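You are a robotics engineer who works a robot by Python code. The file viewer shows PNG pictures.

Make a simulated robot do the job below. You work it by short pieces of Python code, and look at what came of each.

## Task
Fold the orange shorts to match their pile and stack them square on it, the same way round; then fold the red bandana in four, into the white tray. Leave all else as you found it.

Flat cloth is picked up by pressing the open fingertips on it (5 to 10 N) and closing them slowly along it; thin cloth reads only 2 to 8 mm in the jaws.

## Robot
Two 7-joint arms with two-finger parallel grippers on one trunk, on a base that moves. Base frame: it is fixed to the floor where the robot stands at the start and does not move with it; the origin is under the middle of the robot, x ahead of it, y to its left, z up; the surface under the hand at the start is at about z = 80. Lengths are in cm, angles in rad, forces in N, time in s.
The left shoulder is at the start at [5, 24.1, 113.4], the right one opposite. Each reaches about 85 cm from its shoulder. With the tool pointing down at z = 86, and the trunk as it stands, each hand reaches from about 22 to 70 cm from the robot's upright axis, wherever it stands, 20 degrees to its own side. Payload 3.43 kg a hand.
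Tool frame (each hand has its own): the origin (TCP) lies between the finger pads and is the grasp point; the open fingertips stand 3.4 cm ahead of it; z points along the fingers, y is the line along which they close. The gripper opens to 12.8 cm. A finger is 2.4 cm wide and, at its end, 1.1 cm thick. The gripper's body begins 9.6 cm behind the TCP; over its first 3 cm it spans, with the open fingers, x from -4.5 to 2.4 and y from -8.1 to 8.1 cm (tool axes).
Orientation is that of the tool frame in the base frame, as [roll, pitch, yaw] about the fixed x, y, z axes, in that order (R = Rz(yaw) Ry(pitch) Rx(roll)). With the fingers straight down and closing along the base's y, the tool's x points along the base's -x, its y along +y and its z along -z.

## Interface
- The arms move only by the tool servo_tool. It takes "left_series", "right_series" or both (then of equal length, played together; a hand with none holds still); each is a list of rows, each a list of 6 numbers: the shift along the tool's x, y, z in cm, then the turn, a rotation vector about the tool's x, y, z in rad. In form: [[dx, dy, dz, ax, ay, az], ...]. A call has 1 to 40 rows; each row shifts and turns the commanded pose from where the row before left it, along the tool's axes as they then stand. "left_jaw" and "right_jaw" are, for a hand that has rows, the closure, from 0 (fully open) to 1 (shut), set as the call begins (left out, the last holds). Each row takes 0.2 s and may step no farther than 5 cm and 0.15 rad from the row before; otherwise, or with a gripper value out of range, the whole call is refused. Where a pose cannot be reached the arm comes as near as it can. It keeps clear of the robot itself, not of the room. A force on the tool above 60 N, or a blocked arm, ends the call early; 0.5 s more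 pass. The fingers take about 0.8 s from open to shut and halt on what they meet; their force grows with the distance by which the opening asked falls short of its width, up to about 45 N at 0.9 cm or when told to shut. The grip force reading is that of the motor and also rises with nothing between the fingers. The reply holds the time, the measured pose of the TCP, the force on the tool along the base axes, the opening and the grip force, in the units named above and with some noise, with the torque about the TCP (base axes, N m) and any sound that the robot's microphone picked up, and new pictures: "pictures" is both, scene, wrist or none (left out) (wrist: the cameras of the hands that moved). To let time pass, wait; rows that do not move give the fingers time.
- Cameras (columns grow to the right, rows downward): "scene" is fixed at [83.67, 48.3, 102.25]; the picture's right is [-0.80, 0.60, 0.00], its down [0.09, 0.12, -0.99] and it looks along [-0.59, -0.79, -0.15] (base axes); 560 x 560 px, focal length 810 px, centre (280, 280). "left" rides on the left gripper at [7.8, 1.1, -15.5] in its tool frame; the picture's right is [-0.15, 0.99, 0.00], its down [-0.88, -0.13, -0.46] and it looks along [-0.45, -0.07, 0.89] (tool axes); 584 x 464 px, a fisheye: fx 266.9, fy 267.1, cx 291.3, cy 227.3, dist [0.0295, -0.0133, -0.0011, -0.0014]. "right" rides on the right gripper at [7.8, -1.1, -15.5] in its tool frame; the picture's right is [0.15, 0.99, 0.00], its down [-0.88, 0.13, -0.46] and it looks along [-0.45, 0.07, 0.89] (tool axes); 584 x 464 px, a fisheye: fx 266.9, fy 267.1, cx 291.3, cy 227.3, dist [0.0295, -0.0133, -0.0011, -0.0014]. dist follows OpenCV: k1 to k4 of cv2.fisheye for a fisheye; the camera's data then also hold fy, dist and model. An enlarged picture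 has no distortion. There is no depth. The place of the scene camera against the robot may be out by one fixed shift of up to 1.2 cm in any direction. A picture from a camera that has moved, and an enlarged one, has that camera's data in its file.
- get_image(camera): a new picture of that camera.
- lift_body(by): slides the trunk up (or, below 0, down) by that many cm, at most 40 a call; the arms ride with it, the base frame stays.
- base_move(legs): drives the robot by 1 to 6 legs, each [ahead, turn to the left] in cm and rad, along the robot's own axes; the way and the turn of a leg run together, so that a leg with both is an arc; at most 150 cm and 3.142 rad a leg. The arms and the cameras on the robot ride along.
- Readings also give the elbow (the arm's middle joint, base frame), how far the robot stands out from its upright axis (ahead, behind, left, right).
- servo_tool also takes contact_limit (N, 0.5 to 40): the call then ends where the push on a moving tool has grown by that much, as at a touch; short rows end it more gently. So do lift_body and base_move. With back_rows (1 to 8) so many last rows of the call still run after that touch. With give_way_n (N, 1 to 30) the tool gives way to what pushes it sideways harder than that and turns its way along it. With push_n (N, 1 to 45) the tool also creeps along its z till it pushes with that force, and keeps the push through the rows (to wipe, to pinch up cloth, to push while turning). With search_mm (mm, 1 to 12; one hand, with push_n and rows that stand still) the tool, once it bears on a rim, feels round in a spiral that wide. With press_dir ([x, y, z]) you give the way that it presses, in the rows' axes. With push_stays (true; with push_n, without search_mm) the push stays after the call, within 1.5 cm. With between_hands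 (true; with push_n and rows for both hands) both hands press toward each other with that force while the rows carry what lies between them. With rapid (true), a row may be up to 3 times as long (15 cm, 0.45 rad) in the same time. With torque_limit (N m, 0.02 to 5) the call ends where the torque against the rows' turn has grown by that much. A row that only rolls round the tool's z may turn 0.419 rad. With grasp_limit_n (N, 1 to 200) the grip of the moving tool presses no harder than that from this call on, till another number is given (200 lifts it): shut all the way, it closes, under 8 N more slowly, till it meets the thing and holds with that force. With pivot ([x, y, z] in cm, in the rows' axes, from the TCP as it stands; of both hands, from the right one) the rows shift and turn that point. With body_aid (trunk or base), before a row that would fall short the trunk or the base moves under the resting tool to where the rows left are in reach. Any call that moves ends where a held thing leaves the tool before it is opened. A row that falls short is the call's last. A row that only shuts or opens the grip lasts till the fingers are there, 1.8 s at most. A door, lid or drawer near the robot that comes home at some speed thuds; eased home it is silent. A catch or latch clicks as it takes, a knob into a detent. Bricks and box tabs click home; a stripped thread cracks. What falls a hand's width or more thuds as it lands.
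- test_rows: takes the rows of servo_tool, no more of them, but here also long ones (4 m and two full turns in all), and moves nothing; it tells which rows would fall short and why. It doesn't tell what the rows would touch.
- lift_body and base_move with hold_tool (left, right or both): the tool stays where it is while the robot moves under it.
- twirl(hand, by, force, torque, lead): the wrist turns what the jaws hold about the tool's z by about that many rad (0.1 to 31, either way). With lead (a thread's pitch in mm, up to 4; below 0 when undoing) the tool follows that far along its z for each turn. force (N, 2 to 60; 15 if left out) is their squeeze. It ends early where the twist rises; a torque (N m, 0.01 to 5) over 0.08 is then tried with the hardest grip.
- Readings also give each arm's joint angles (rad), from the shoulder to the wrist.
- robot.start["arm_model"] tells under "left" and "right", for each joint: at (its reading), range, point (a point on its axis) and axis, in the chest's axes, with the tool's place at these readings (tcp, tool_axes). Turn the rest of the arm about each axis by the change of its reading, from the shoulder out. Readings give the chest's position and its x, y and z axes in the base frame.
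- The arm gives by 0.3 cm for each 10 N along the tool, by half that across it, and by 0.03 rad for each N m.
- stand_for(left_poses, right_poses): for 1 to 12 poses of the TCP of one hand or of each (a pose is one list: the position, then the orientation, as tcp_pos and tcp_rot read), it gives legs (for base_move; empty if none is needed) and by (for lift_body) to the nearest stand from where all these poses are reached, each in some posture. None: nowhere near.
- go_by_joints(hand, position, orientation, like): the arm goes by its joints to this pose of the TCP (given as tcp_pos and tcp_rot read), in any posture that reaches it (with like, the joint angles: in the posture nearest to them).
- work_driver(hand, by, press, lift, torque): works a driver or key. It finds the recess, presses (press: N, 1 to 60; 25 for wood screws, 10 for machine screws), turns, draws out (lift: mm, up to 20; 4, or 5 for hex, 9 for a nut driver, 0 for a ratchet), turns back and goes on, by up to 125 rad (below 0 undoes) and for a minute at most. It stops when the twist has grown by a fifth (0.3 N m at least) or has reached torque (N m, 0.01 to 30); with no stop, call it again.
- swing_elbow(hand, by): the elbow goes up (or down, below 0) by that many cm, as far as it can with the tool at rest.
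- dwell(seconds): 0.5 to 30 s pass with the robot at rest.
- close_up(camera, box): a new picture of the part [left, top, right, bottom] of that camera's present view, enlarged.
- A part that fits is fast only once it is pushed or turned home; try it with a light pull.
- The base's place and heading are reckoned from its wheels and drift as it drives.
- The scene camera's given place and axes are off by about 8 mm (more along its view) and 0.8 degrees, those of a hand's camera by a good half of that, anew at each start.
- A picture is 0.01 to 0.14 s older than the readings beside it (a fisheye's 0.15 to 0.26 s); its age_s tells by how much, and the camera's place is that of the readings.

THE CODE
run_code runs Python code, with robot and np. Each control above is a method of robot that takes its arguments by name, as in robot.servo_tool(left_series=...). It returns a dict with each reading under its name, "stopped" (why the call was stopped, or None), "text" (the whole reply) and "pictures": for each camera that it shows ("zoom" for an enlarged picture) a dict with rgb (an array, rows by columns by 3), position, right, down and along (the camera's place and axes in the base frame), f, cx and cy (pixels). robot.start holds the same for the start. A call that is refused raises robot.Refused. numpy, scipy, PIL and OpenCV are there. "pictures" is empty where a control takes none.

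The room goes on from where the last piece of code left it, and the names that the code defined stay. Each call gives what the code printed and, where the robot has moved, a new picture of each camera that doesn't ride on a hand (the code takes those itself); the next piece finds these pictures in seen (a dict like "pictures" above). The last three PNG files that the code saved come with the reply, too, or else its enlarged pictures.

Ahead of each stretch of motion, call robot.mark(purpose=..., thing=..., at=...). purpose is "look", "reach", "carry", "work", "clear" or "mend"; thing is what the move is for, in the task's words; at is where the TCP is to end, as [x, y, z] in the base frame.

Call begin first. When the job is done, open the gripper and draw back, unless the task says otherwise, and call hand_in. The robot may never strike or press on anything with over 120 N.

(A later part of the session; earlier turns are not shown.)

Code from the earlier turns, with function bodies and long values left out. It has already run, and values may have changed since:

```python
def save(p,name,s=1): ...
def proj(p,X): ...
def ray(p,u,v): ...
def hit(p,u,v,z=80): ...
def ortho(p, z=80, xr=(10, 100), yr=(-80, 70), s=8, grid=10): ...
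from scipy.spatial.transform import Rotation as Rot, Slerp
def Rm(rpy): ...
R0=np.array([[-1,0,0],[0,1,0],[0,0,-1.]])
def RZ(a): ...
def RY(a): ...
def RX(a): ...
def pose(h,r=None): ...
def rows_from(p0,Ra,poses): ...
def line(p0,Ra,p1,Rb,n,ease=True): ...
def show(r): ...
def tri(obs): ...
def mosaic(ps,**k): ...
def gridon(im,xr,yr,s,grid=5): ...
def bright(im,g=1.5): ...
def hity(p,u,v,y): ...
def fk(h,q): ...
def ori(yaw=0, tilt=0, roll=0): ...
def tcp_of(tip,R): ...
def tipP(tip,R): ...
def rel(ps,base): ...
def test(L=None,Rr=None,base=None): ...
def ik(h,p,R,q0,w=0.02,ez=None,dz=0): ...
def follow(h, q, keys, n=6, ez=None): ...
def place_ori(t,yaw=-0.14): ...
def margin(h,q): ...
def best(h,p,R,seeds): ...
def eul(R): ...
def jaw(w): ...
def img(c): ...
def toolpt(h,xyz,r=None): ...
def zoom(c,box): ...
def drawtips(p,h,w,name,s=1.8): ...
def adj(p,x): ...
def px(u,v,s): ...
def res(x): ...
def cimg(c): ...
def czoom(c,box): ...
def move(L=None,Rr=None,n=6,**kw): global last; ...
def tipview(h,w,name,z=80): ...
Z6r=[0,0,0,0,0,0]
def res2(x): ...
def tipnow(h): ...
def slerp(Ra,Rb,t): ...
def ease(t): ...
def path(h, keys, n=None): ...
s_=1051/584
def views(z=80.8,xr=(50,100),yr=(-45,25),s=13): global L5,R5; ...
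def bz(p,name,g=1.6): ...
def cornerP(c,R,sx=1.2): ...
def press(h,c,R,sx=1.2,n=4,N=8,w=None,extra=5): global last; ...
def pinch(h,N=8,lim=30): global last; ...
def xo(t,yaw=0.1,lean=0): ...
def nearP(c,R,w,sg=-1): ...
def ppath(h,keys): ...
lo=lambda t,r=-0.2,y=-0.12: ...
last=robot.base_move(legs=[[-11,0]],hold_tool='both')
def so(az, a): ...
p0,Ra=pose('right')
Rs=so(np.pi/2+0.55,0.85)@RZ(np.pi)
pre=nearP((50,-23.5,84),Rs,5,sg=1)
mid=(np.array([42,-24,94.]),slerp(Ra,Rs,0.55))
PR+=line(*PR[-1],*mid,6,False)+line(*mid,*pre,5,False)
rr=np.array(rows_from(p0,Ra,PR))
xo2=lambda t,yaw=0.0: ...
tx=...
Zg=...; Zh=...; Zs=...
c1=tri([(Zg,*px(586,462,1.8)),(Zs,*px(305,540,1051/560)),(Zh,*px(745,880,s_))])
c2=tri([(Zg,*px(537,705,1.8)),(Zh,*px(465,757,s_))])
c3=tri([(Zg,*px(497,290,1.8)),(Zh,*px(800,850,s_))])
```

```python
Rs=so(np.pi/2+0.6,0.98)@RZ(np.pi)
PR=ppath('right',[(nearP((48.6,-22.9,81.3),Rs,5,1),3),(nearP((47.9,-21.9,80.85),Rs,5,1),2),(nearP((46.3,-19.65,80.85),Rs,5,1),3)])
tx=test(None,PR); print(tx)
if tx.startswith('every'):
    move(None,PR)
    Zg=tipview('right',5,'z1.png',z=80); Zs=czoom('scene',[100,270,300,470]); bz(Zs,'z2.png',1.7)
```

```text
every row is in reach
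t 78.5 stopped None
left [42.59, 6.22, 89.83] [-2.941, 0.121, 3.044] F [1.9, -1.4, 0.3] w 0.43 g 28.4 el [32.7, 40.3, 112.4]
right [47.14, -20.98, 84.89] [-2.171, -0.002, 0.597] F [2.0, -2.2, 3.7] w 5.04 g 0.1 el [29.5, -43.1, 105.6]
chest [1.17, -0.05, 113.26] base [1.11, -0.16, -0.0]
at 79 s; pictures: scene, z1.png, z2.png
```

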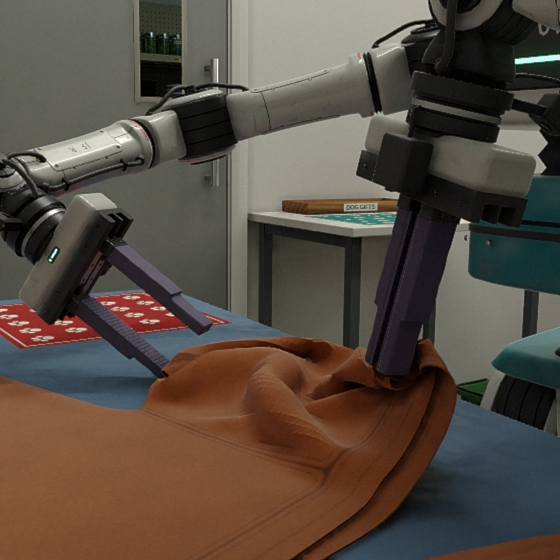

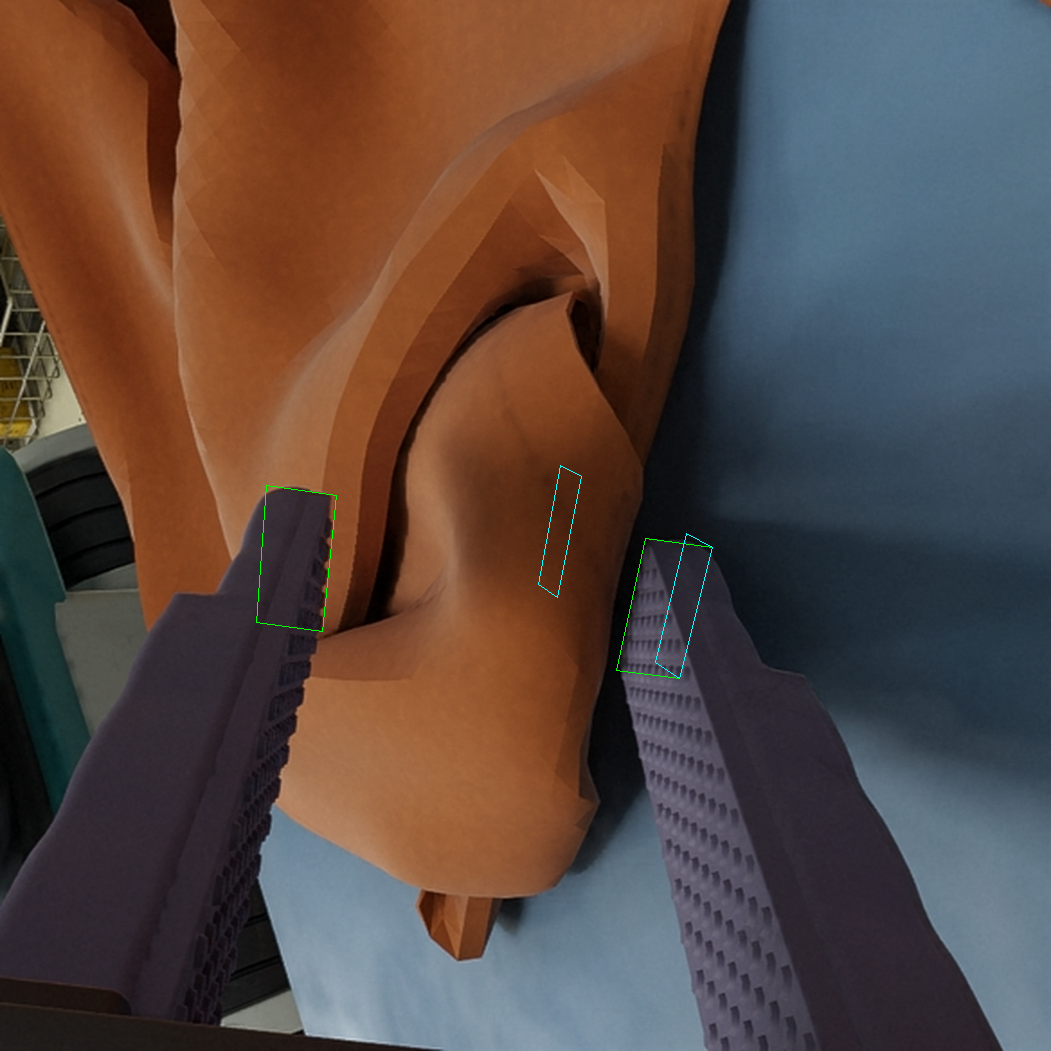

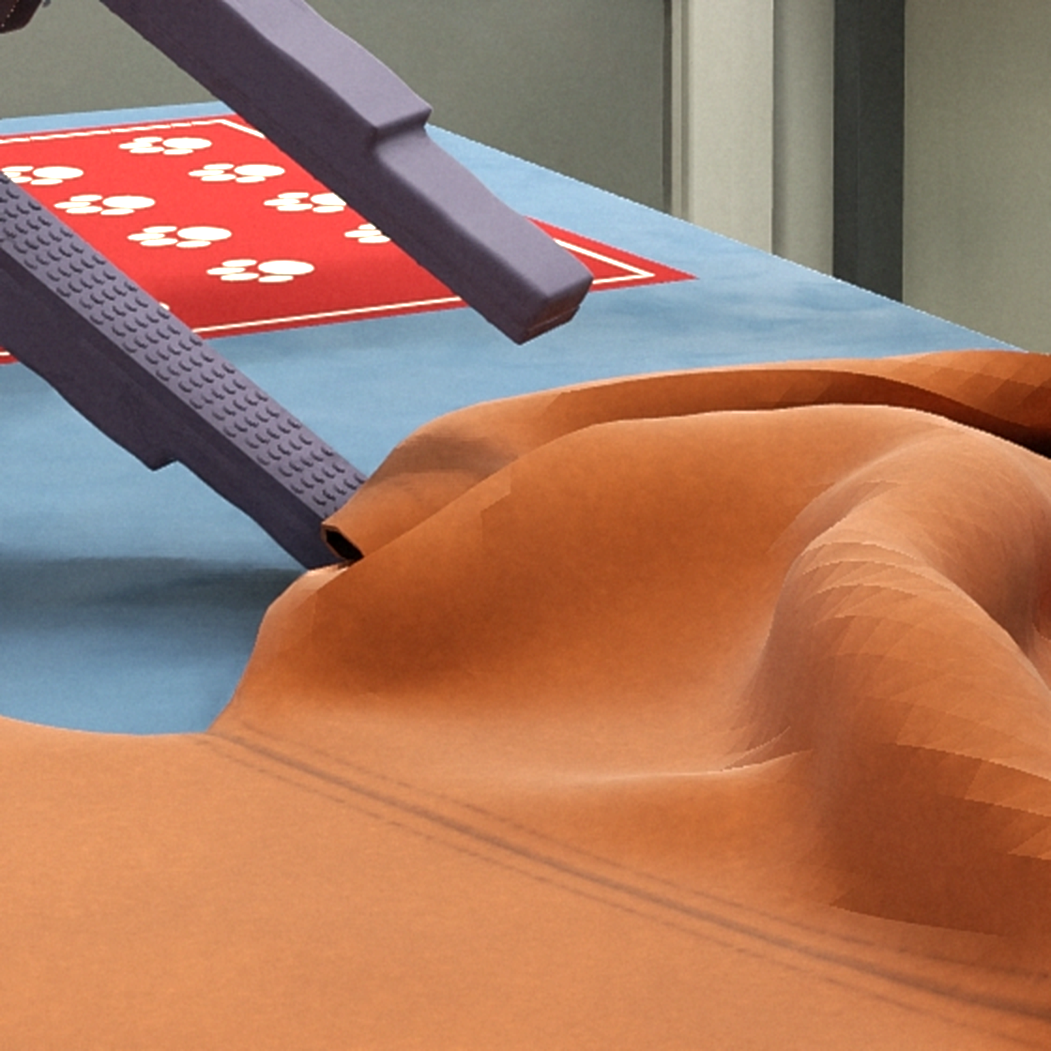

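```python
Rs=so(np.pi/2+0.6,0.55)@RZ(np.pi)
move(None,ppath('right',[(nearP((46.35,-19.7,80.85),so(np.pi/2+0.6,0.76)@RZ(np.pi),4.4,1),2),(nearP((46.35,-19.7,80.75),Rs,4.2,1),2)]),right_jaw=jaw(4.2))
Zg=tipview('right',4.2,'z1.png',z=80); Zs=czoom('scene',[100,270,300,470]); bz(Zs,'z2.png',1.7)
```

```text
t 80.0 stopped None
left [42.59, 6.22, 89.84] [-2.941, 0.121, 3.044] F [1.6, -1.5, 0.3] w 0.43 g 28.2 el [32.7, 40.3, 112.4]
right [46.35, -19.58, 84.67] [-2.59, 0.0, 0.6] F [0.2, -0.8, 2.1] w 4.11 g 0.1 el [28.2, -45.7, 109.2]
chest [1.18, -0.04, 113.26] base [1.11, -0.16, -0.0]
at 80 s; pictures: scene, z1.png, z2.png
```

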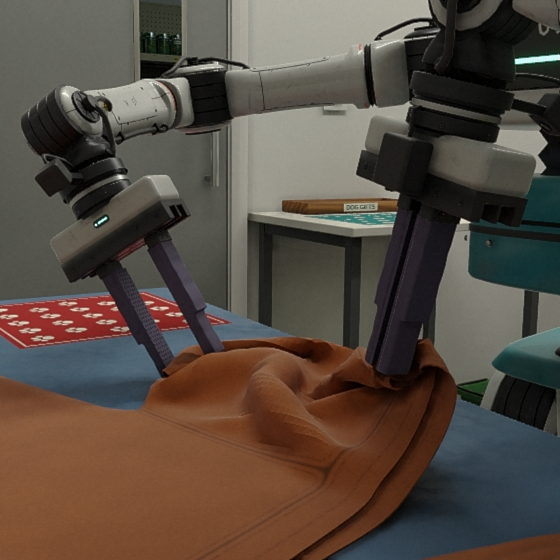

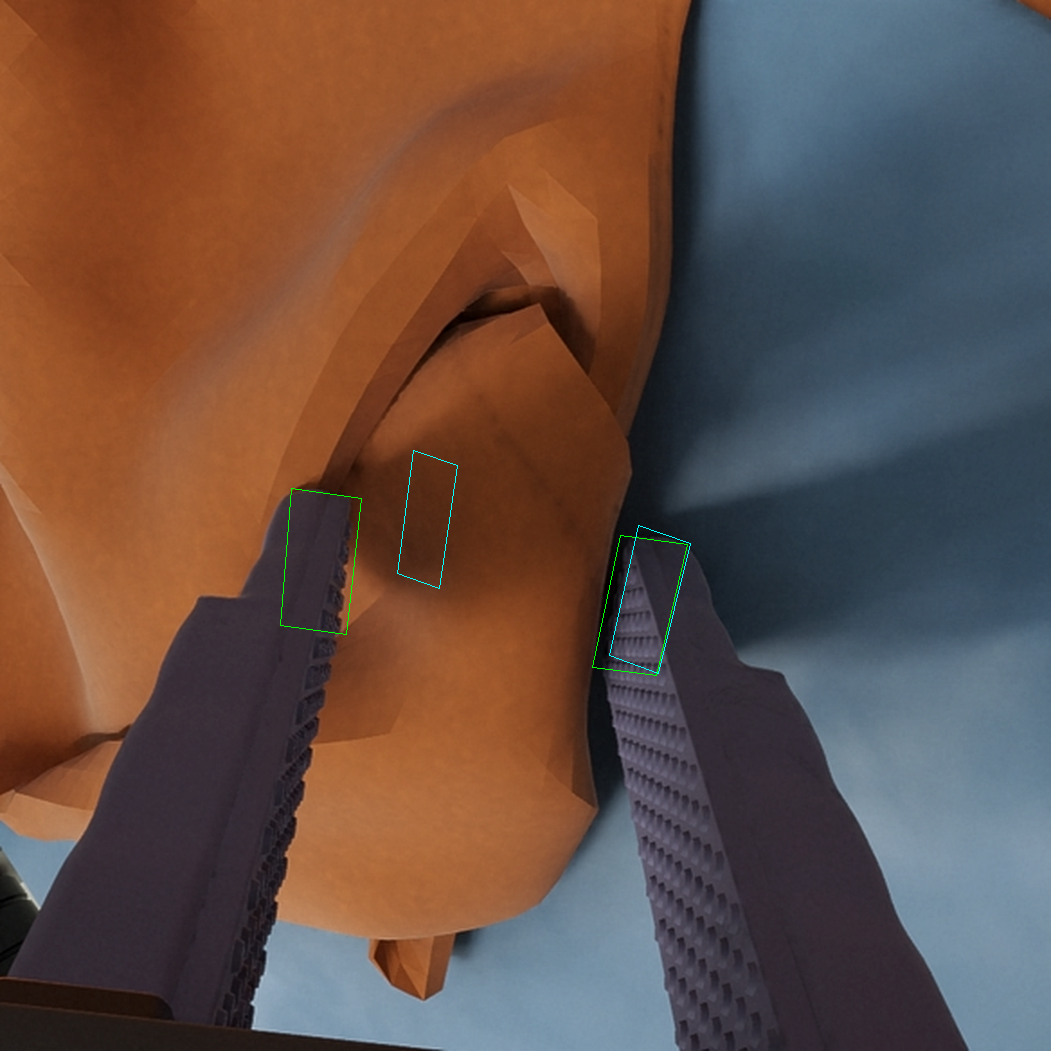

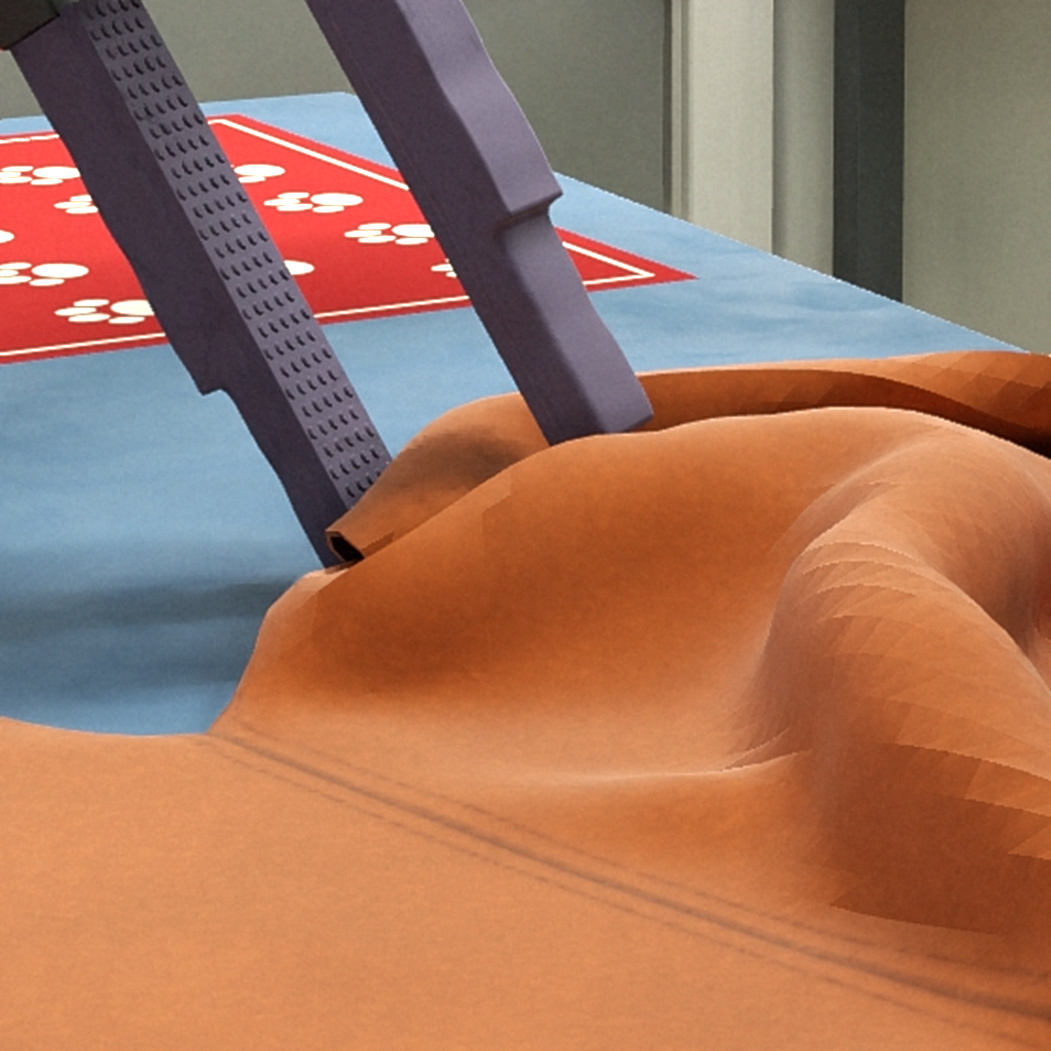

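```python
Rs=so(np.pi/2+0.6,0.15)@RZ(np.pi)
move(None,ppath('right',[(nearP((46.5,-19.8,80.7),so(np.pi/2+0.6,0.36)@RZ(np.pi),3.4,1),2),(nearP((46.5,-19.8,80.5),Rs,3.3,1),2)]),right_jaw=jaw(3.3))
Zg=tipview('right',3.3,'z1.png',z=80)
last=robot.servo_tool(right_series=[Z6r]*2,right_jaw=1,grasp_limit_n=30); show(last)
Zg=tipview('right',.4,'z2.png',z=80); Zs=czoom('scene',[100,270,300,470]); bz(Zs,'z3.png',1.7)
```

```text
t 81.3 stopped None
left [42.59, 6.21, 89.84] [-2.941, 0.121, 3.044] F [1.8, -1.7, 0.4] w 0.43 g 27.9 el [32.7, 40.3, 112.4]
right [45.89, -18.93, 84.2] [-2.986, -0.002, 0.6] F [-1.0, 1.8, 2.1] w 3.23 g 0.1 el [29.2, -45.0, 112.3]
chest [1.18, -0.05, 113.24] base [1.11, -0.16, -0.0]
t 83.7 stopped None
left [42.57, 6.23, 89.84] [-2.941, 0.121, 3.044] F [1.8, -1.5, 0.4] w 0.43 g 28.3 el [32.7, 40.3, 112.3]
right [45.95, -18.88, 84.35] [-2.984, 0.0, 0.599] F [0.0, 0.9, 5.8] w 0.69 g 26.5 el [29.29, -44.9, 112.3]
chest [1.15, -0.04, 113.24] base [1.11, -0.16, -0.0]
at 84 s; pictures: scene, z1.png, z2.png, z3.png
```

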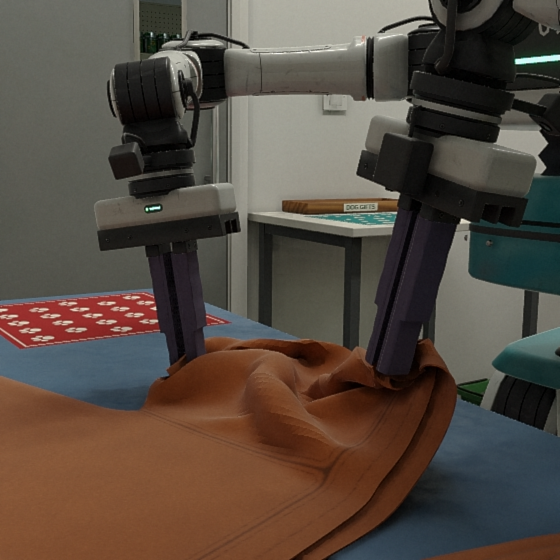

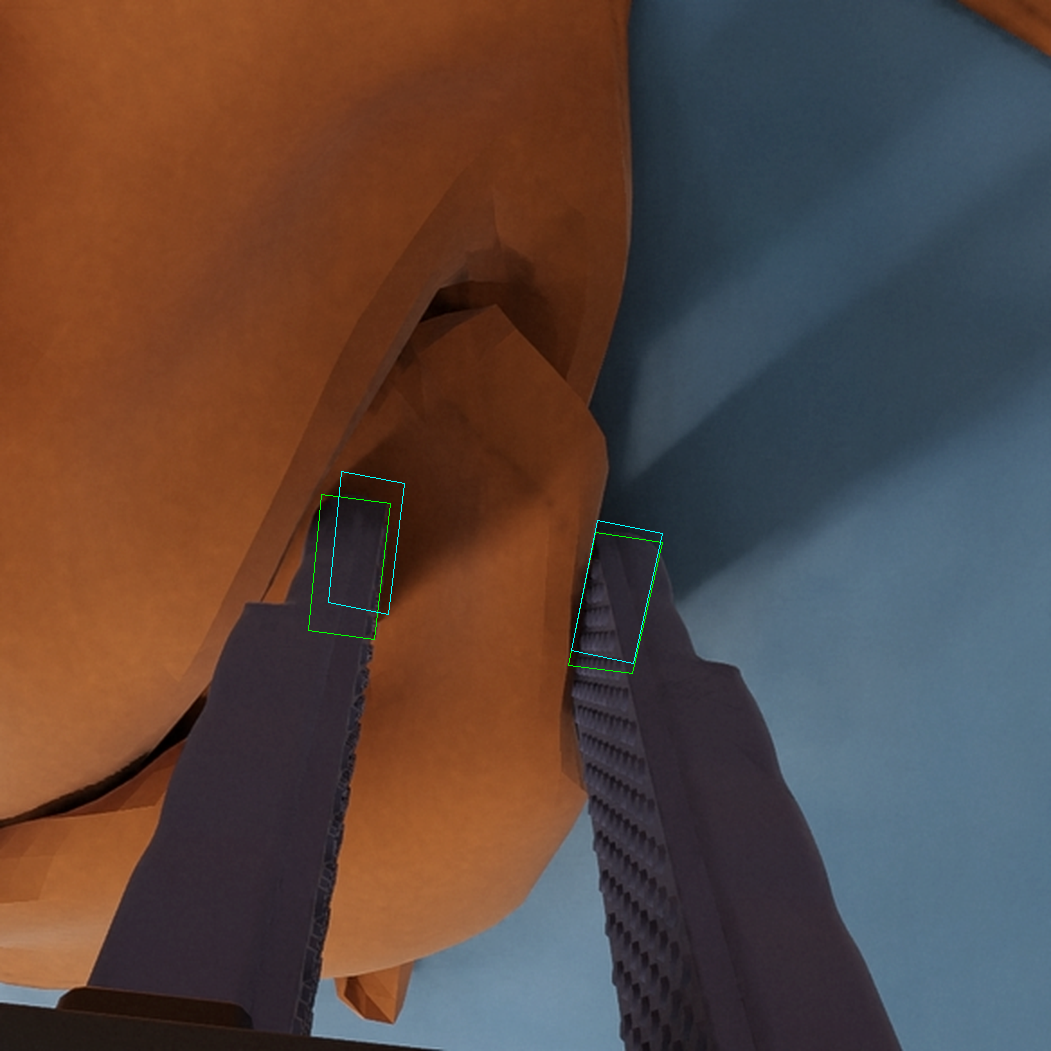

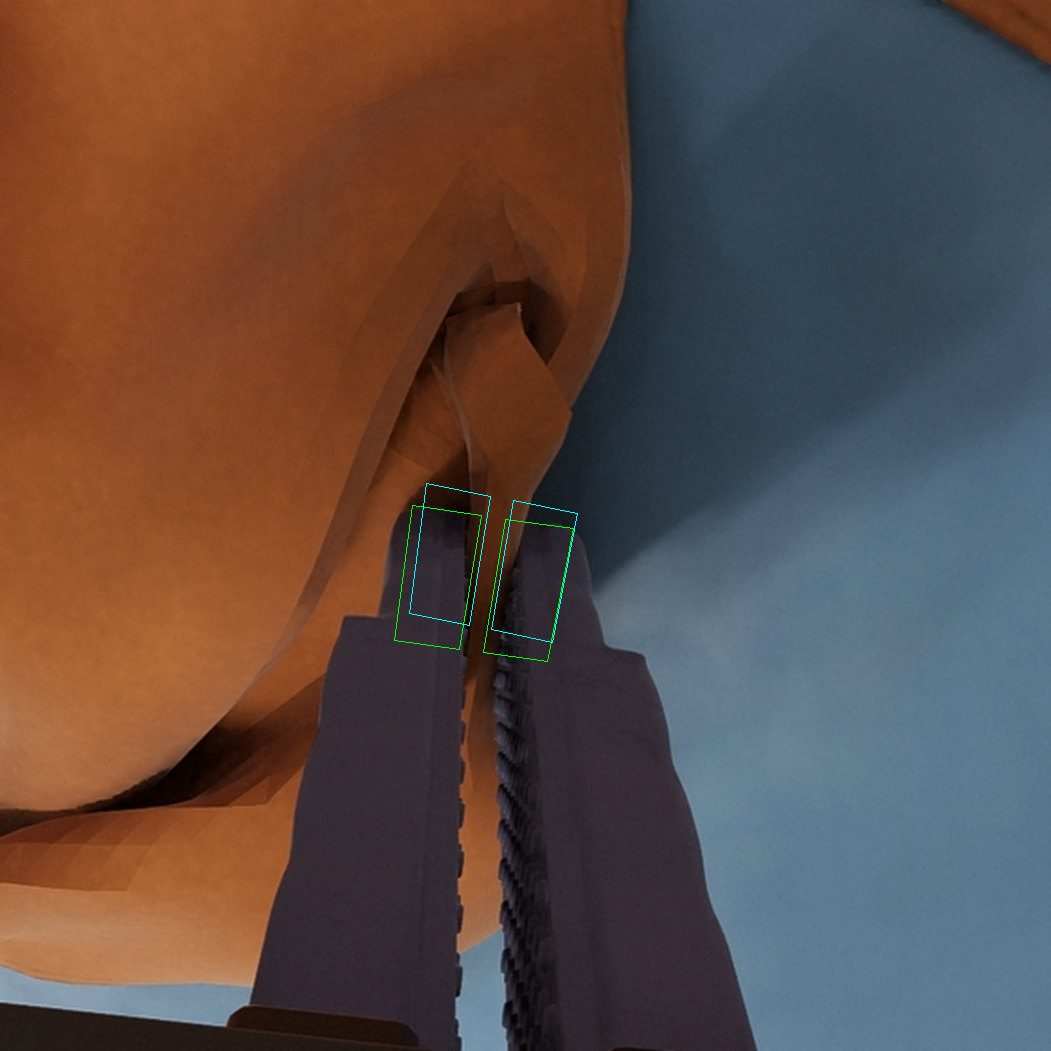

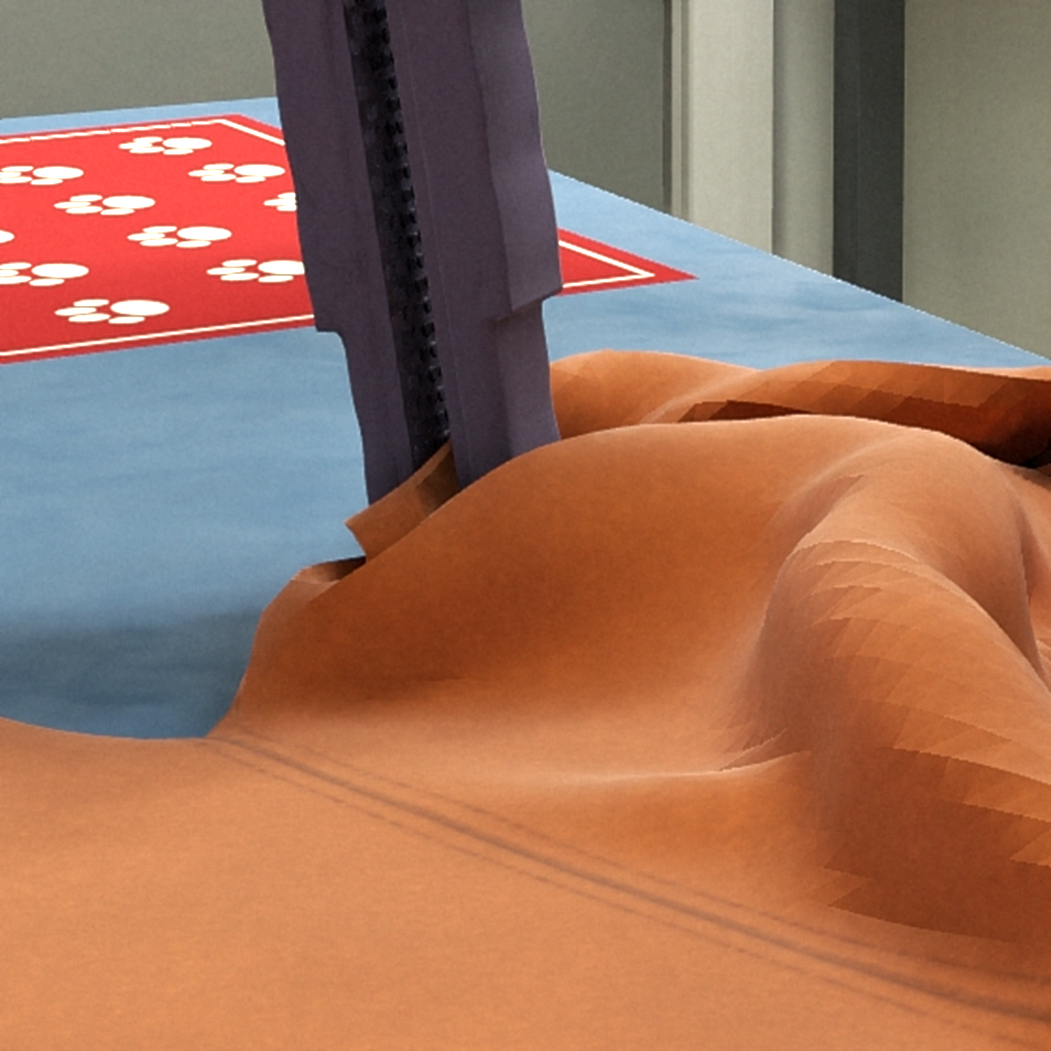

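```python
vo=lambda yaw,t=0: RY(-t)@ori(yaw)
print(np.round(Rot.from_matrix(pose('right')[1]@vo(0.6-np.pi).T).as_rotvec(),2))
PR=path('right',[((45.5,-20.5,85),vo(0.45-np.pi),3),((42,-25,94),vo(-0.3-np.pi),6)])
tx=test(None,PR); print(tx)
if tx.startswith('every'):
    move(None,PR); views(xr=(20,70)); Zs=czoom('scene',[60,170,360,470]); bz(Zs,'m1.png',1.7)
```

```text
[ 0.13  0.09 -0.  ]
every row is in reach
t 85.9 stopped None
left [42.61, 6.19, 89.85] [-2.939, 0.121, 3.046] F [1.5, -3.0, 0.9] w 0.43 g 28.1 el [32.7, 40.3, 112.3]
right [41.81, -24.94, 97.13] [3.138, 0.002, -0.298] F [1.7, 3.6, 0.3] w 0.58 g 25.7 el [24.1, -49.0, 118.2]
chest [1.19, -0.04, 113.15] base [1.11, -0.16, -0.0]
at 86 s; pictures: scene, l.png, r.png, m1.png
```

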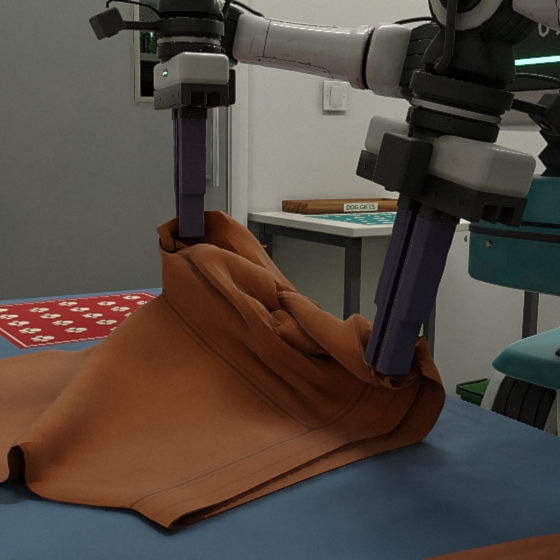

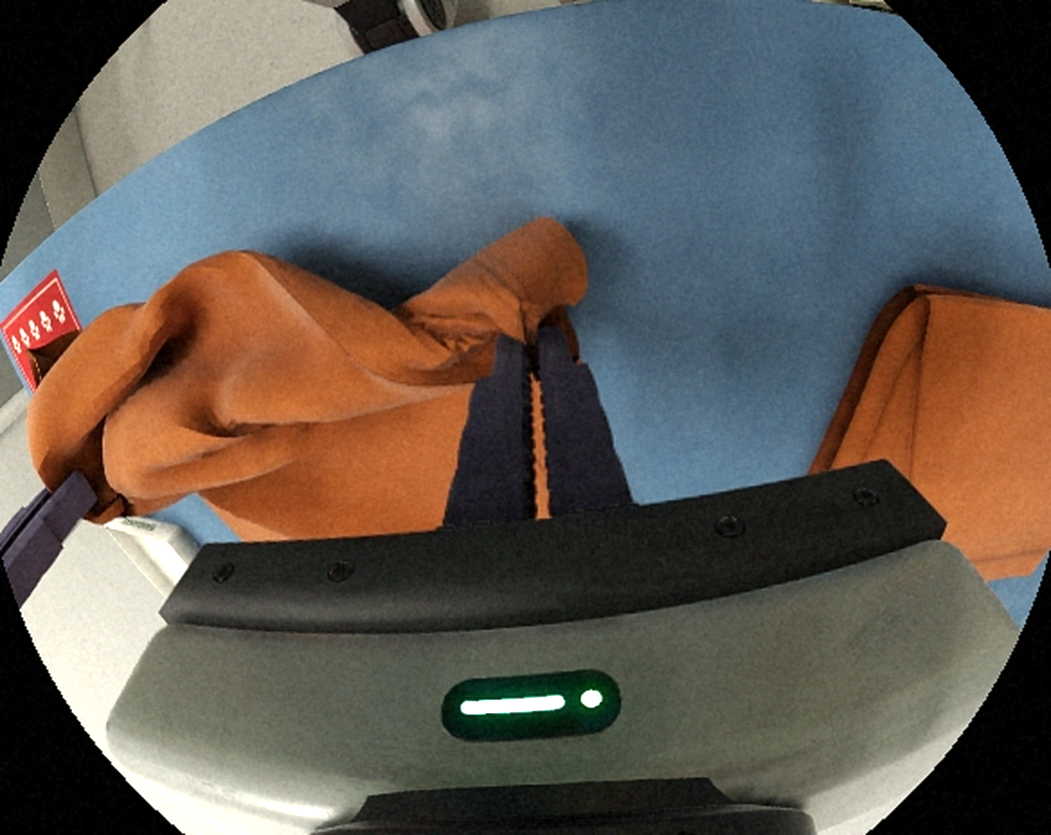

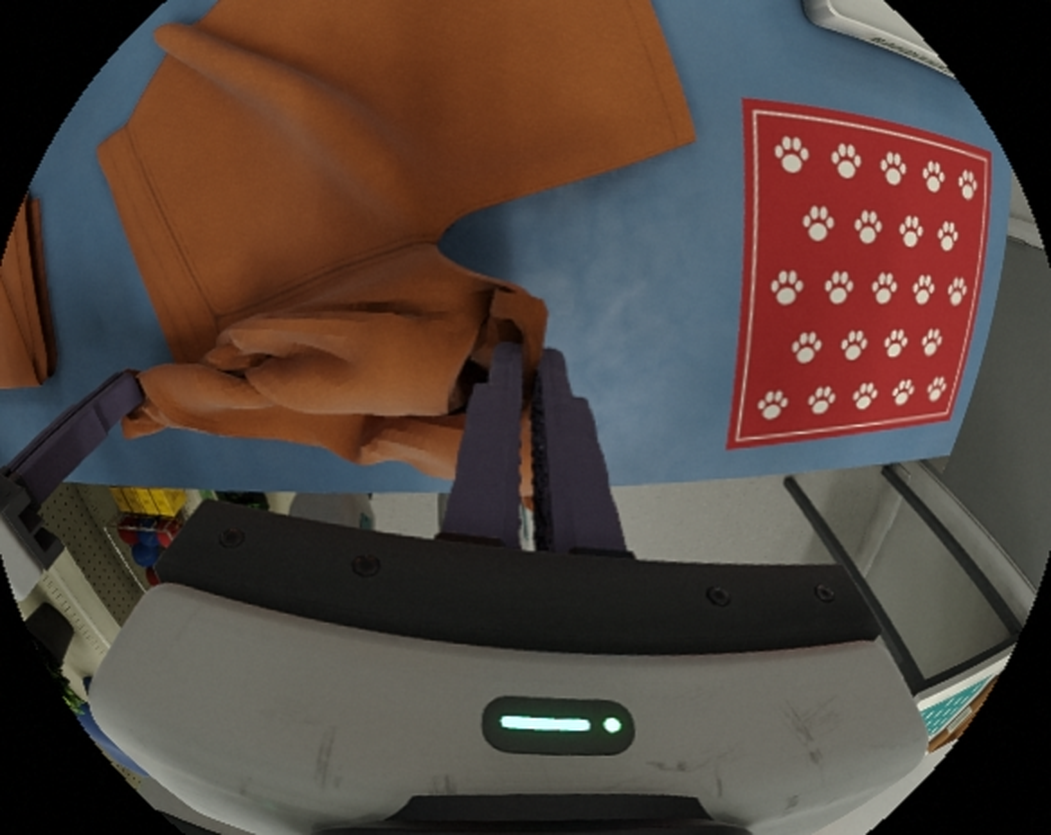

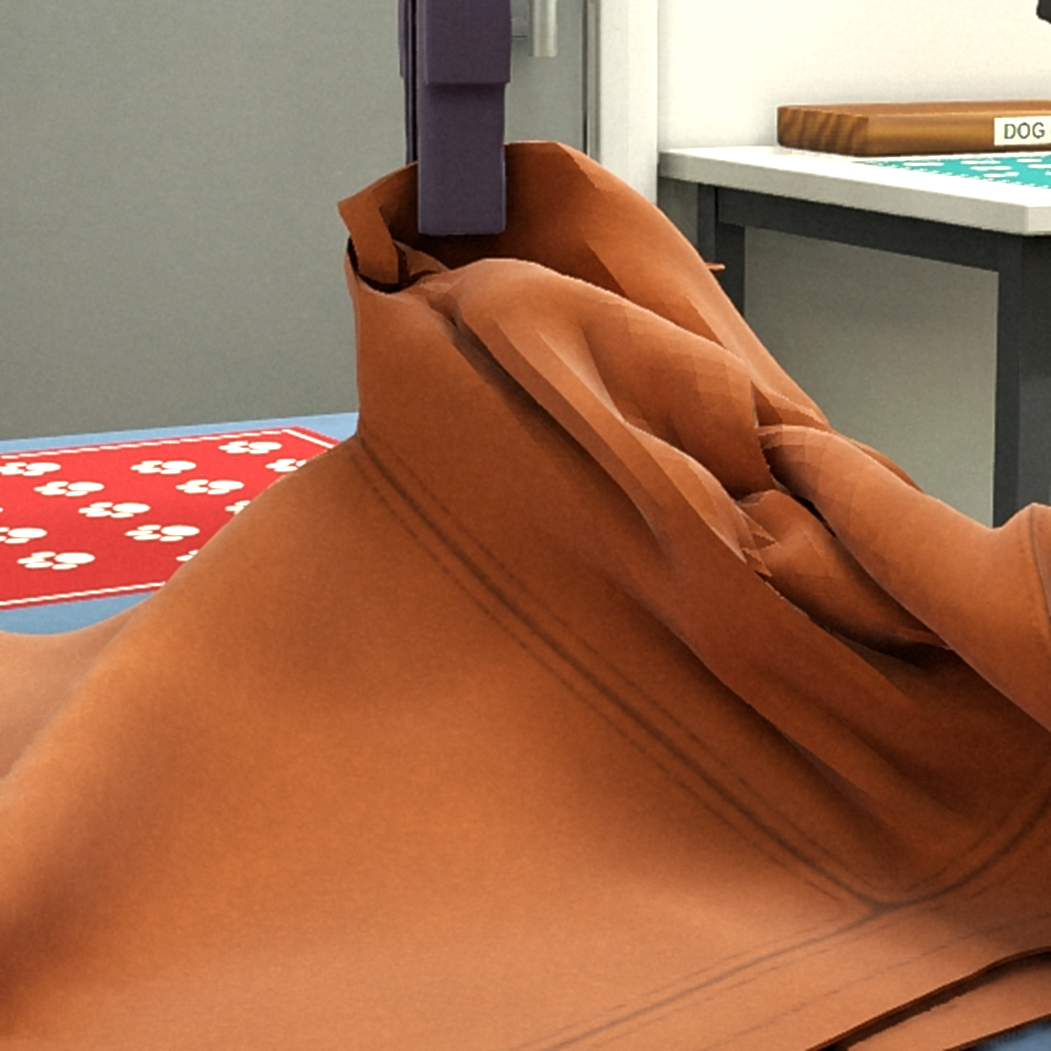

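```python
Zg=czoom('right',[230,120,360,250]); bz(Zg,'z1.png',1.9)
Zs=czoom('scene',[145,195,245,295]); bz(Zs,'z2.png',1.9)
Zh=czoom('left',[0,150,130,310]); bz(Zh,'z3.png',1.9)
```

```text
at 86 s; pictures: z1.png, z2.png, z3.png
```

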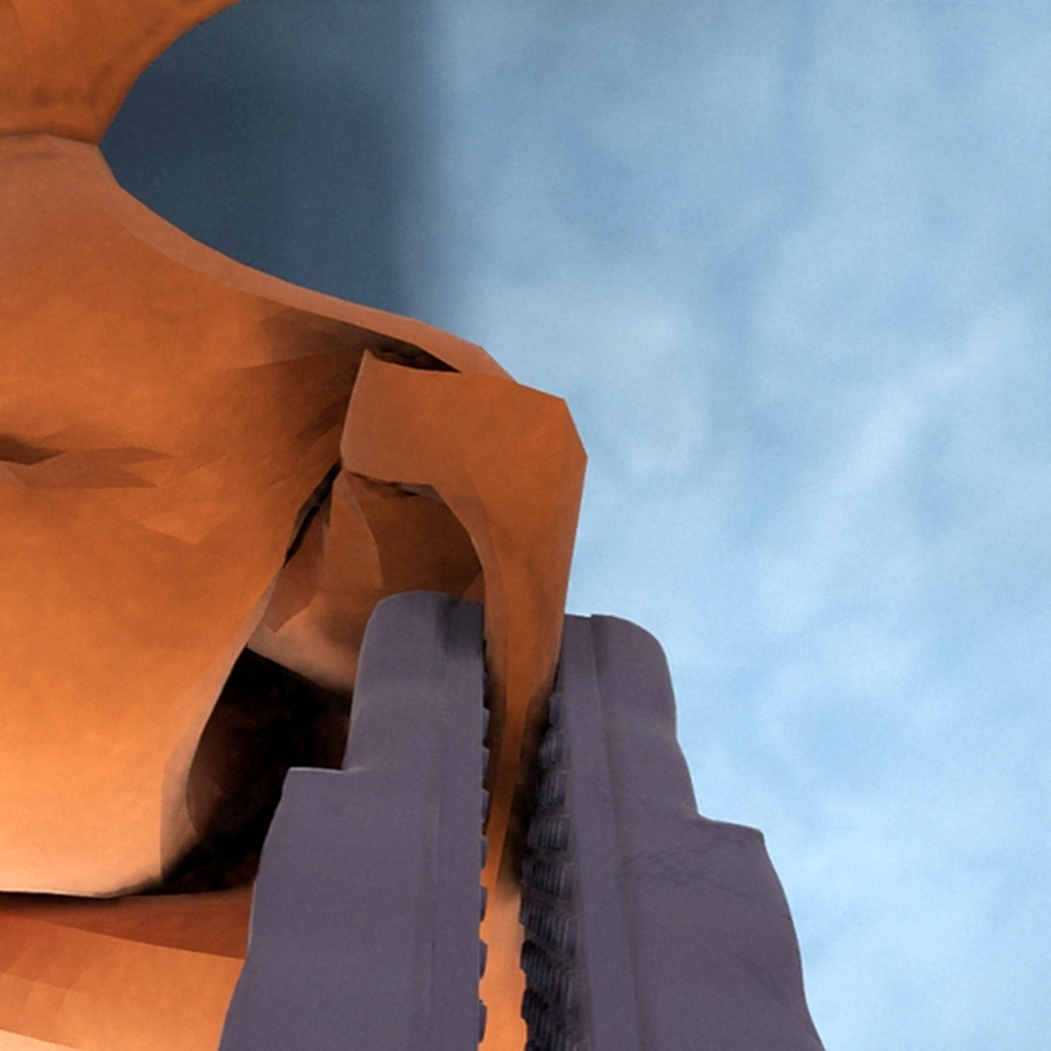

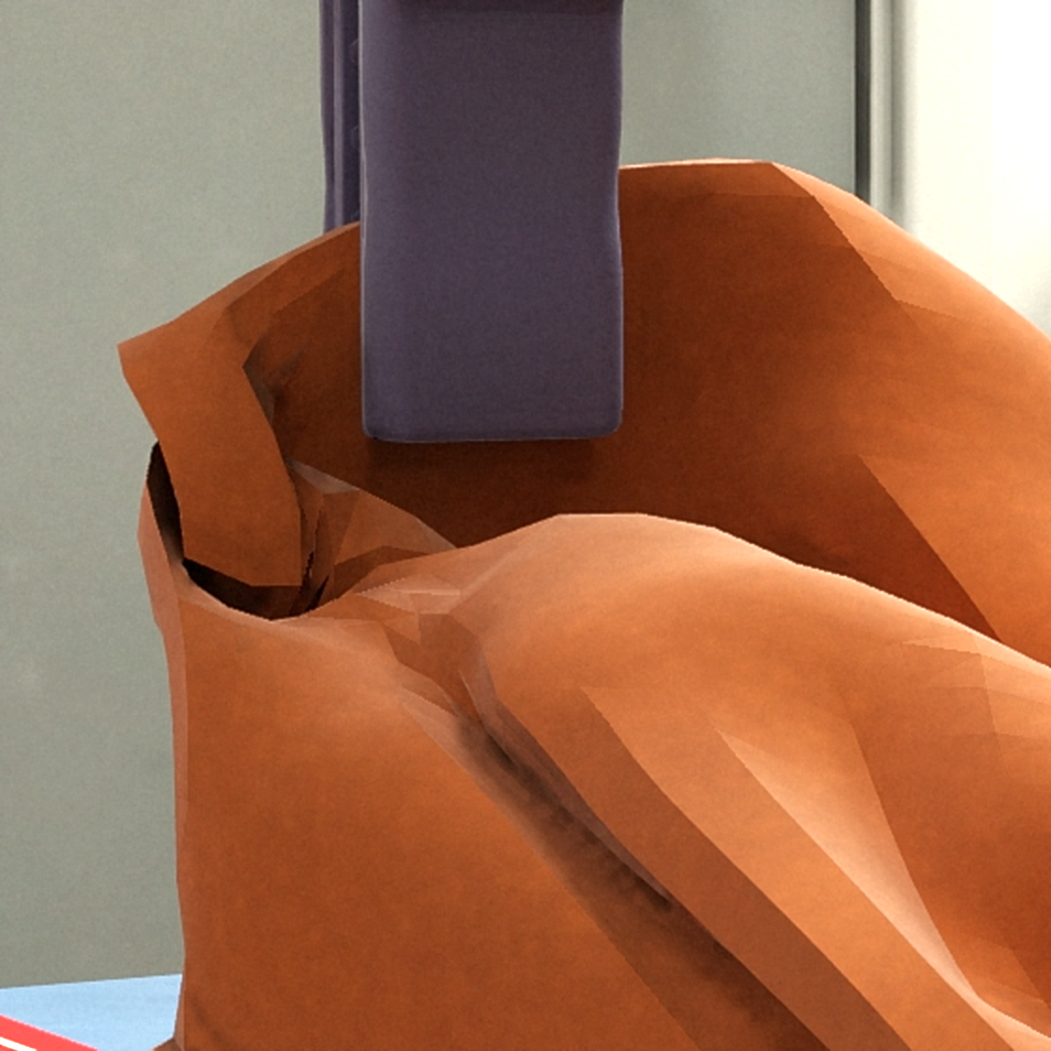

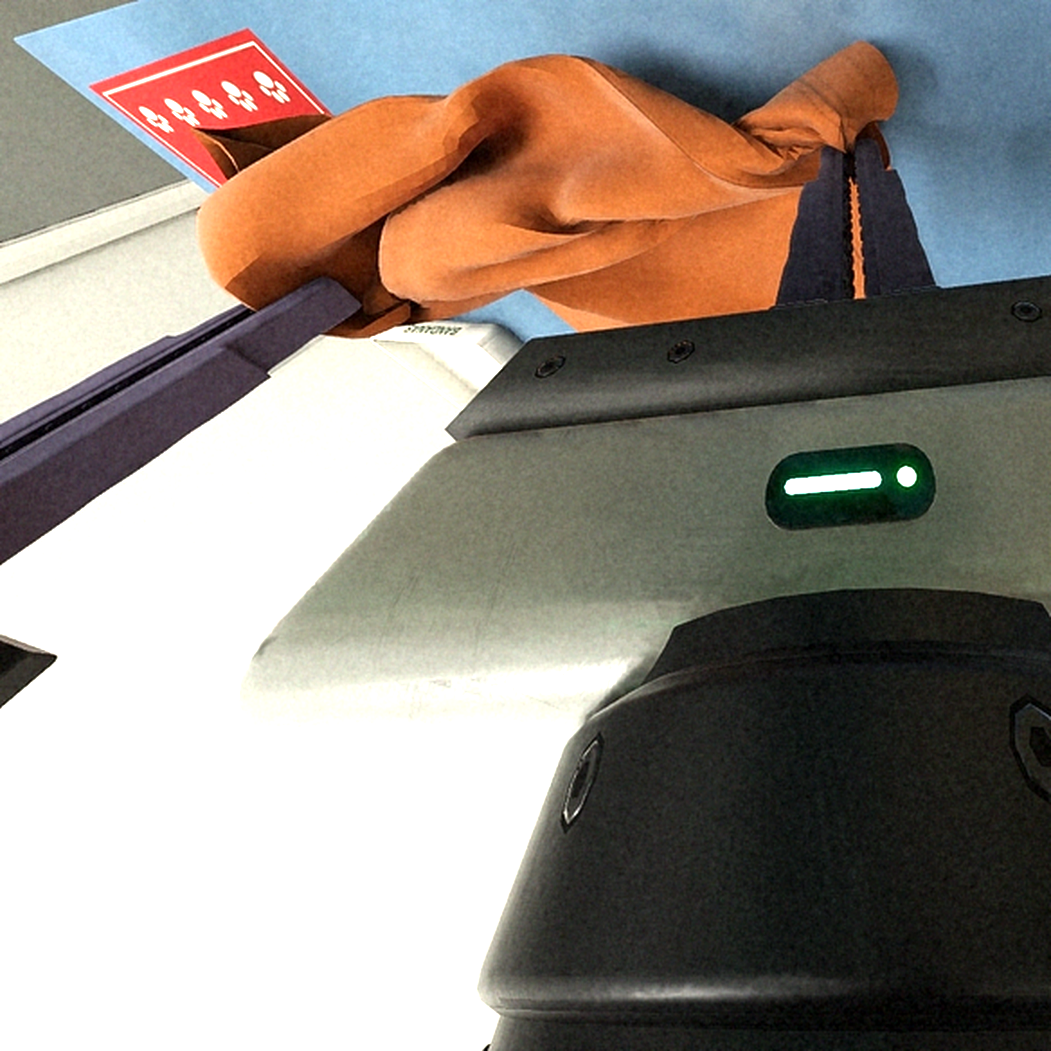

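```python
R_=pose('right')[1]
PR=path('right',[(tipnow('right')+[0,-0.3,0.1],R_,2),(tipnow('right')+[-0.3,-2.5,1.0],R_,6)])
move(None,PR,grasp_limit_n=2,right_jaw=1)
Zg=czoom('right',[200,90,390,280]); bz(Zg,'z1.png',1.6)
Zs=czoom('scene',[60,170,360,470]); bz(Zs,'z2.png',1.7)
```

```text
t 88.4 stopped None
left [42.59, 6.24, 89.83] [-2.941, 0.121, 3.044] F [1.3, -2.0, 0.6] w 0.43 g 28.4 el [32.7, 40.3, 112.3]
right [41.58, -27.48, 98.19] [3.135, 0.002, -0.305] F [-0.5, 0.3, 1.5] w 0.7 g 1.4 el [22.4, -50.2, 118.0]
chest [1.18, -0.04, 113.15] base [1.11, -0.16, -0.0]
at 89 s; pictures: scene, z1.png, z2.png
```

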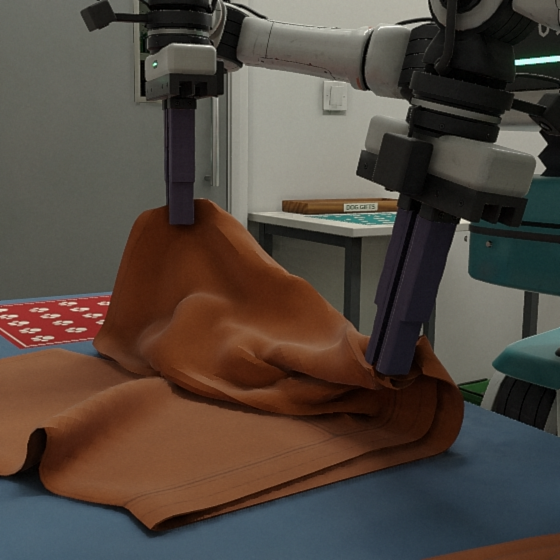

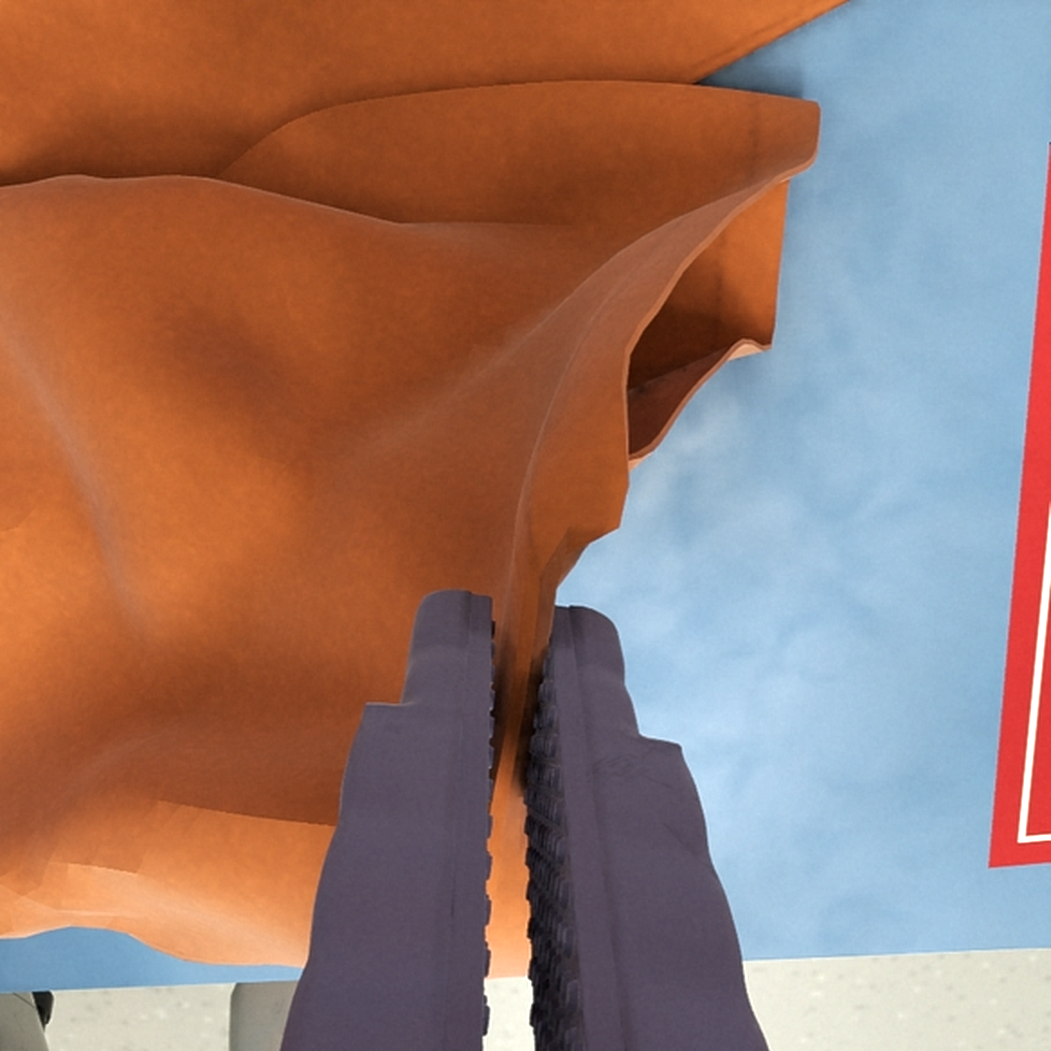

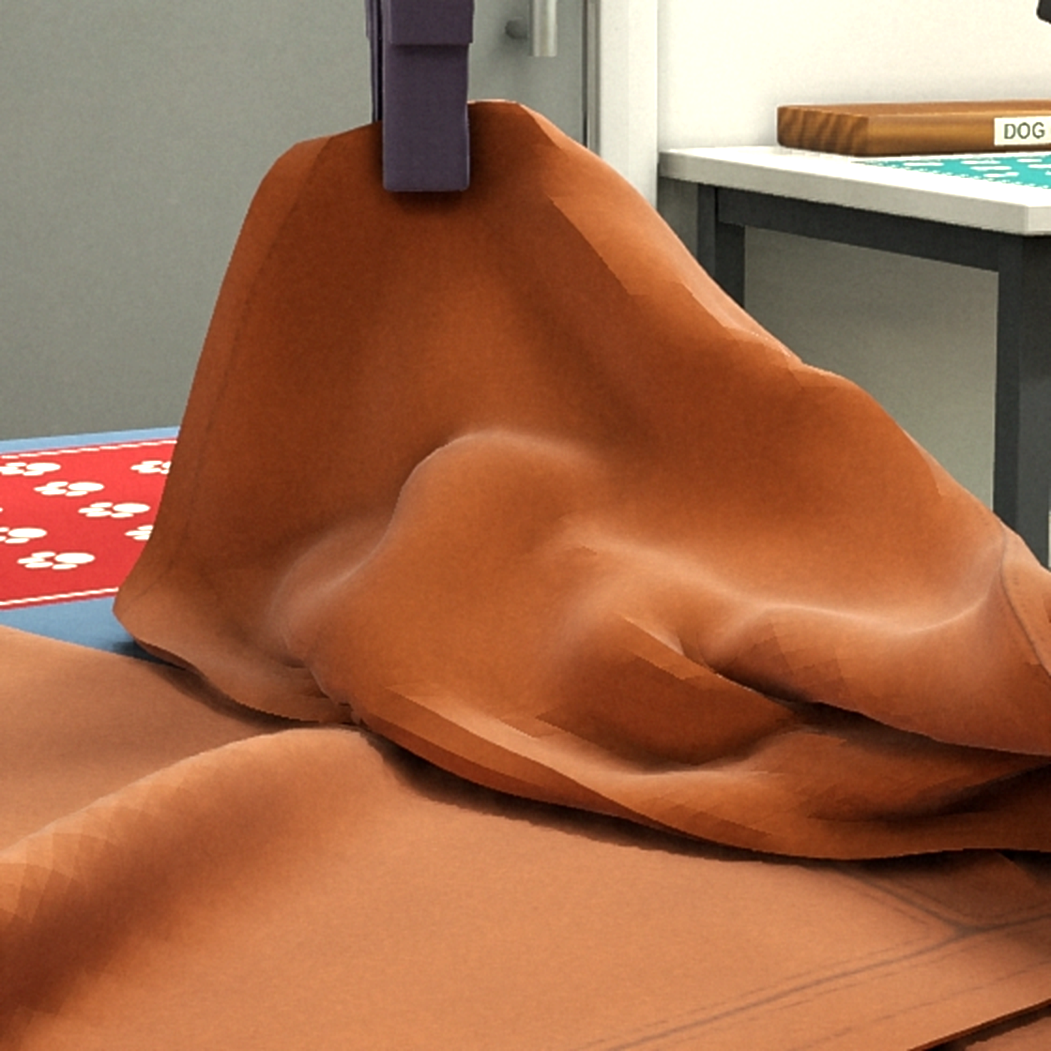

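```python
last=robot.servo_tool(right_series=[Z6r],right_jaw=1,grasp_limit_n=30); show(last)
views(xr=(25,90),z=80.5)
Sn=cimg('scene'); k=dict(xr=(25,90),yr=(-45,25),s=13); gridon(bright(mosaic([Sn],z=80.5,**k)),**k).save('l.png')
```

```text
t 90.6 stopped None
left [42.58, 6.21, 89.84] [-2.941, 0.121, 3.044] F [1.4, -2.1, 0.5] w 0.43 g 28.5 el [32.7, 40.3, 112.3]
right [41.54, -27.5, 98.15] [-3.141, -0.002, -0.298] F [0.1, -0.9, 1.8] w 0.49 g 25.8 el [22.3, -50.3, 117.9]
chest [1.17, -0.05, 113.15] base [1.11, -0.16, -0.0]
at 91 s; pictures: scene, r.png, m1.png, l.png
```

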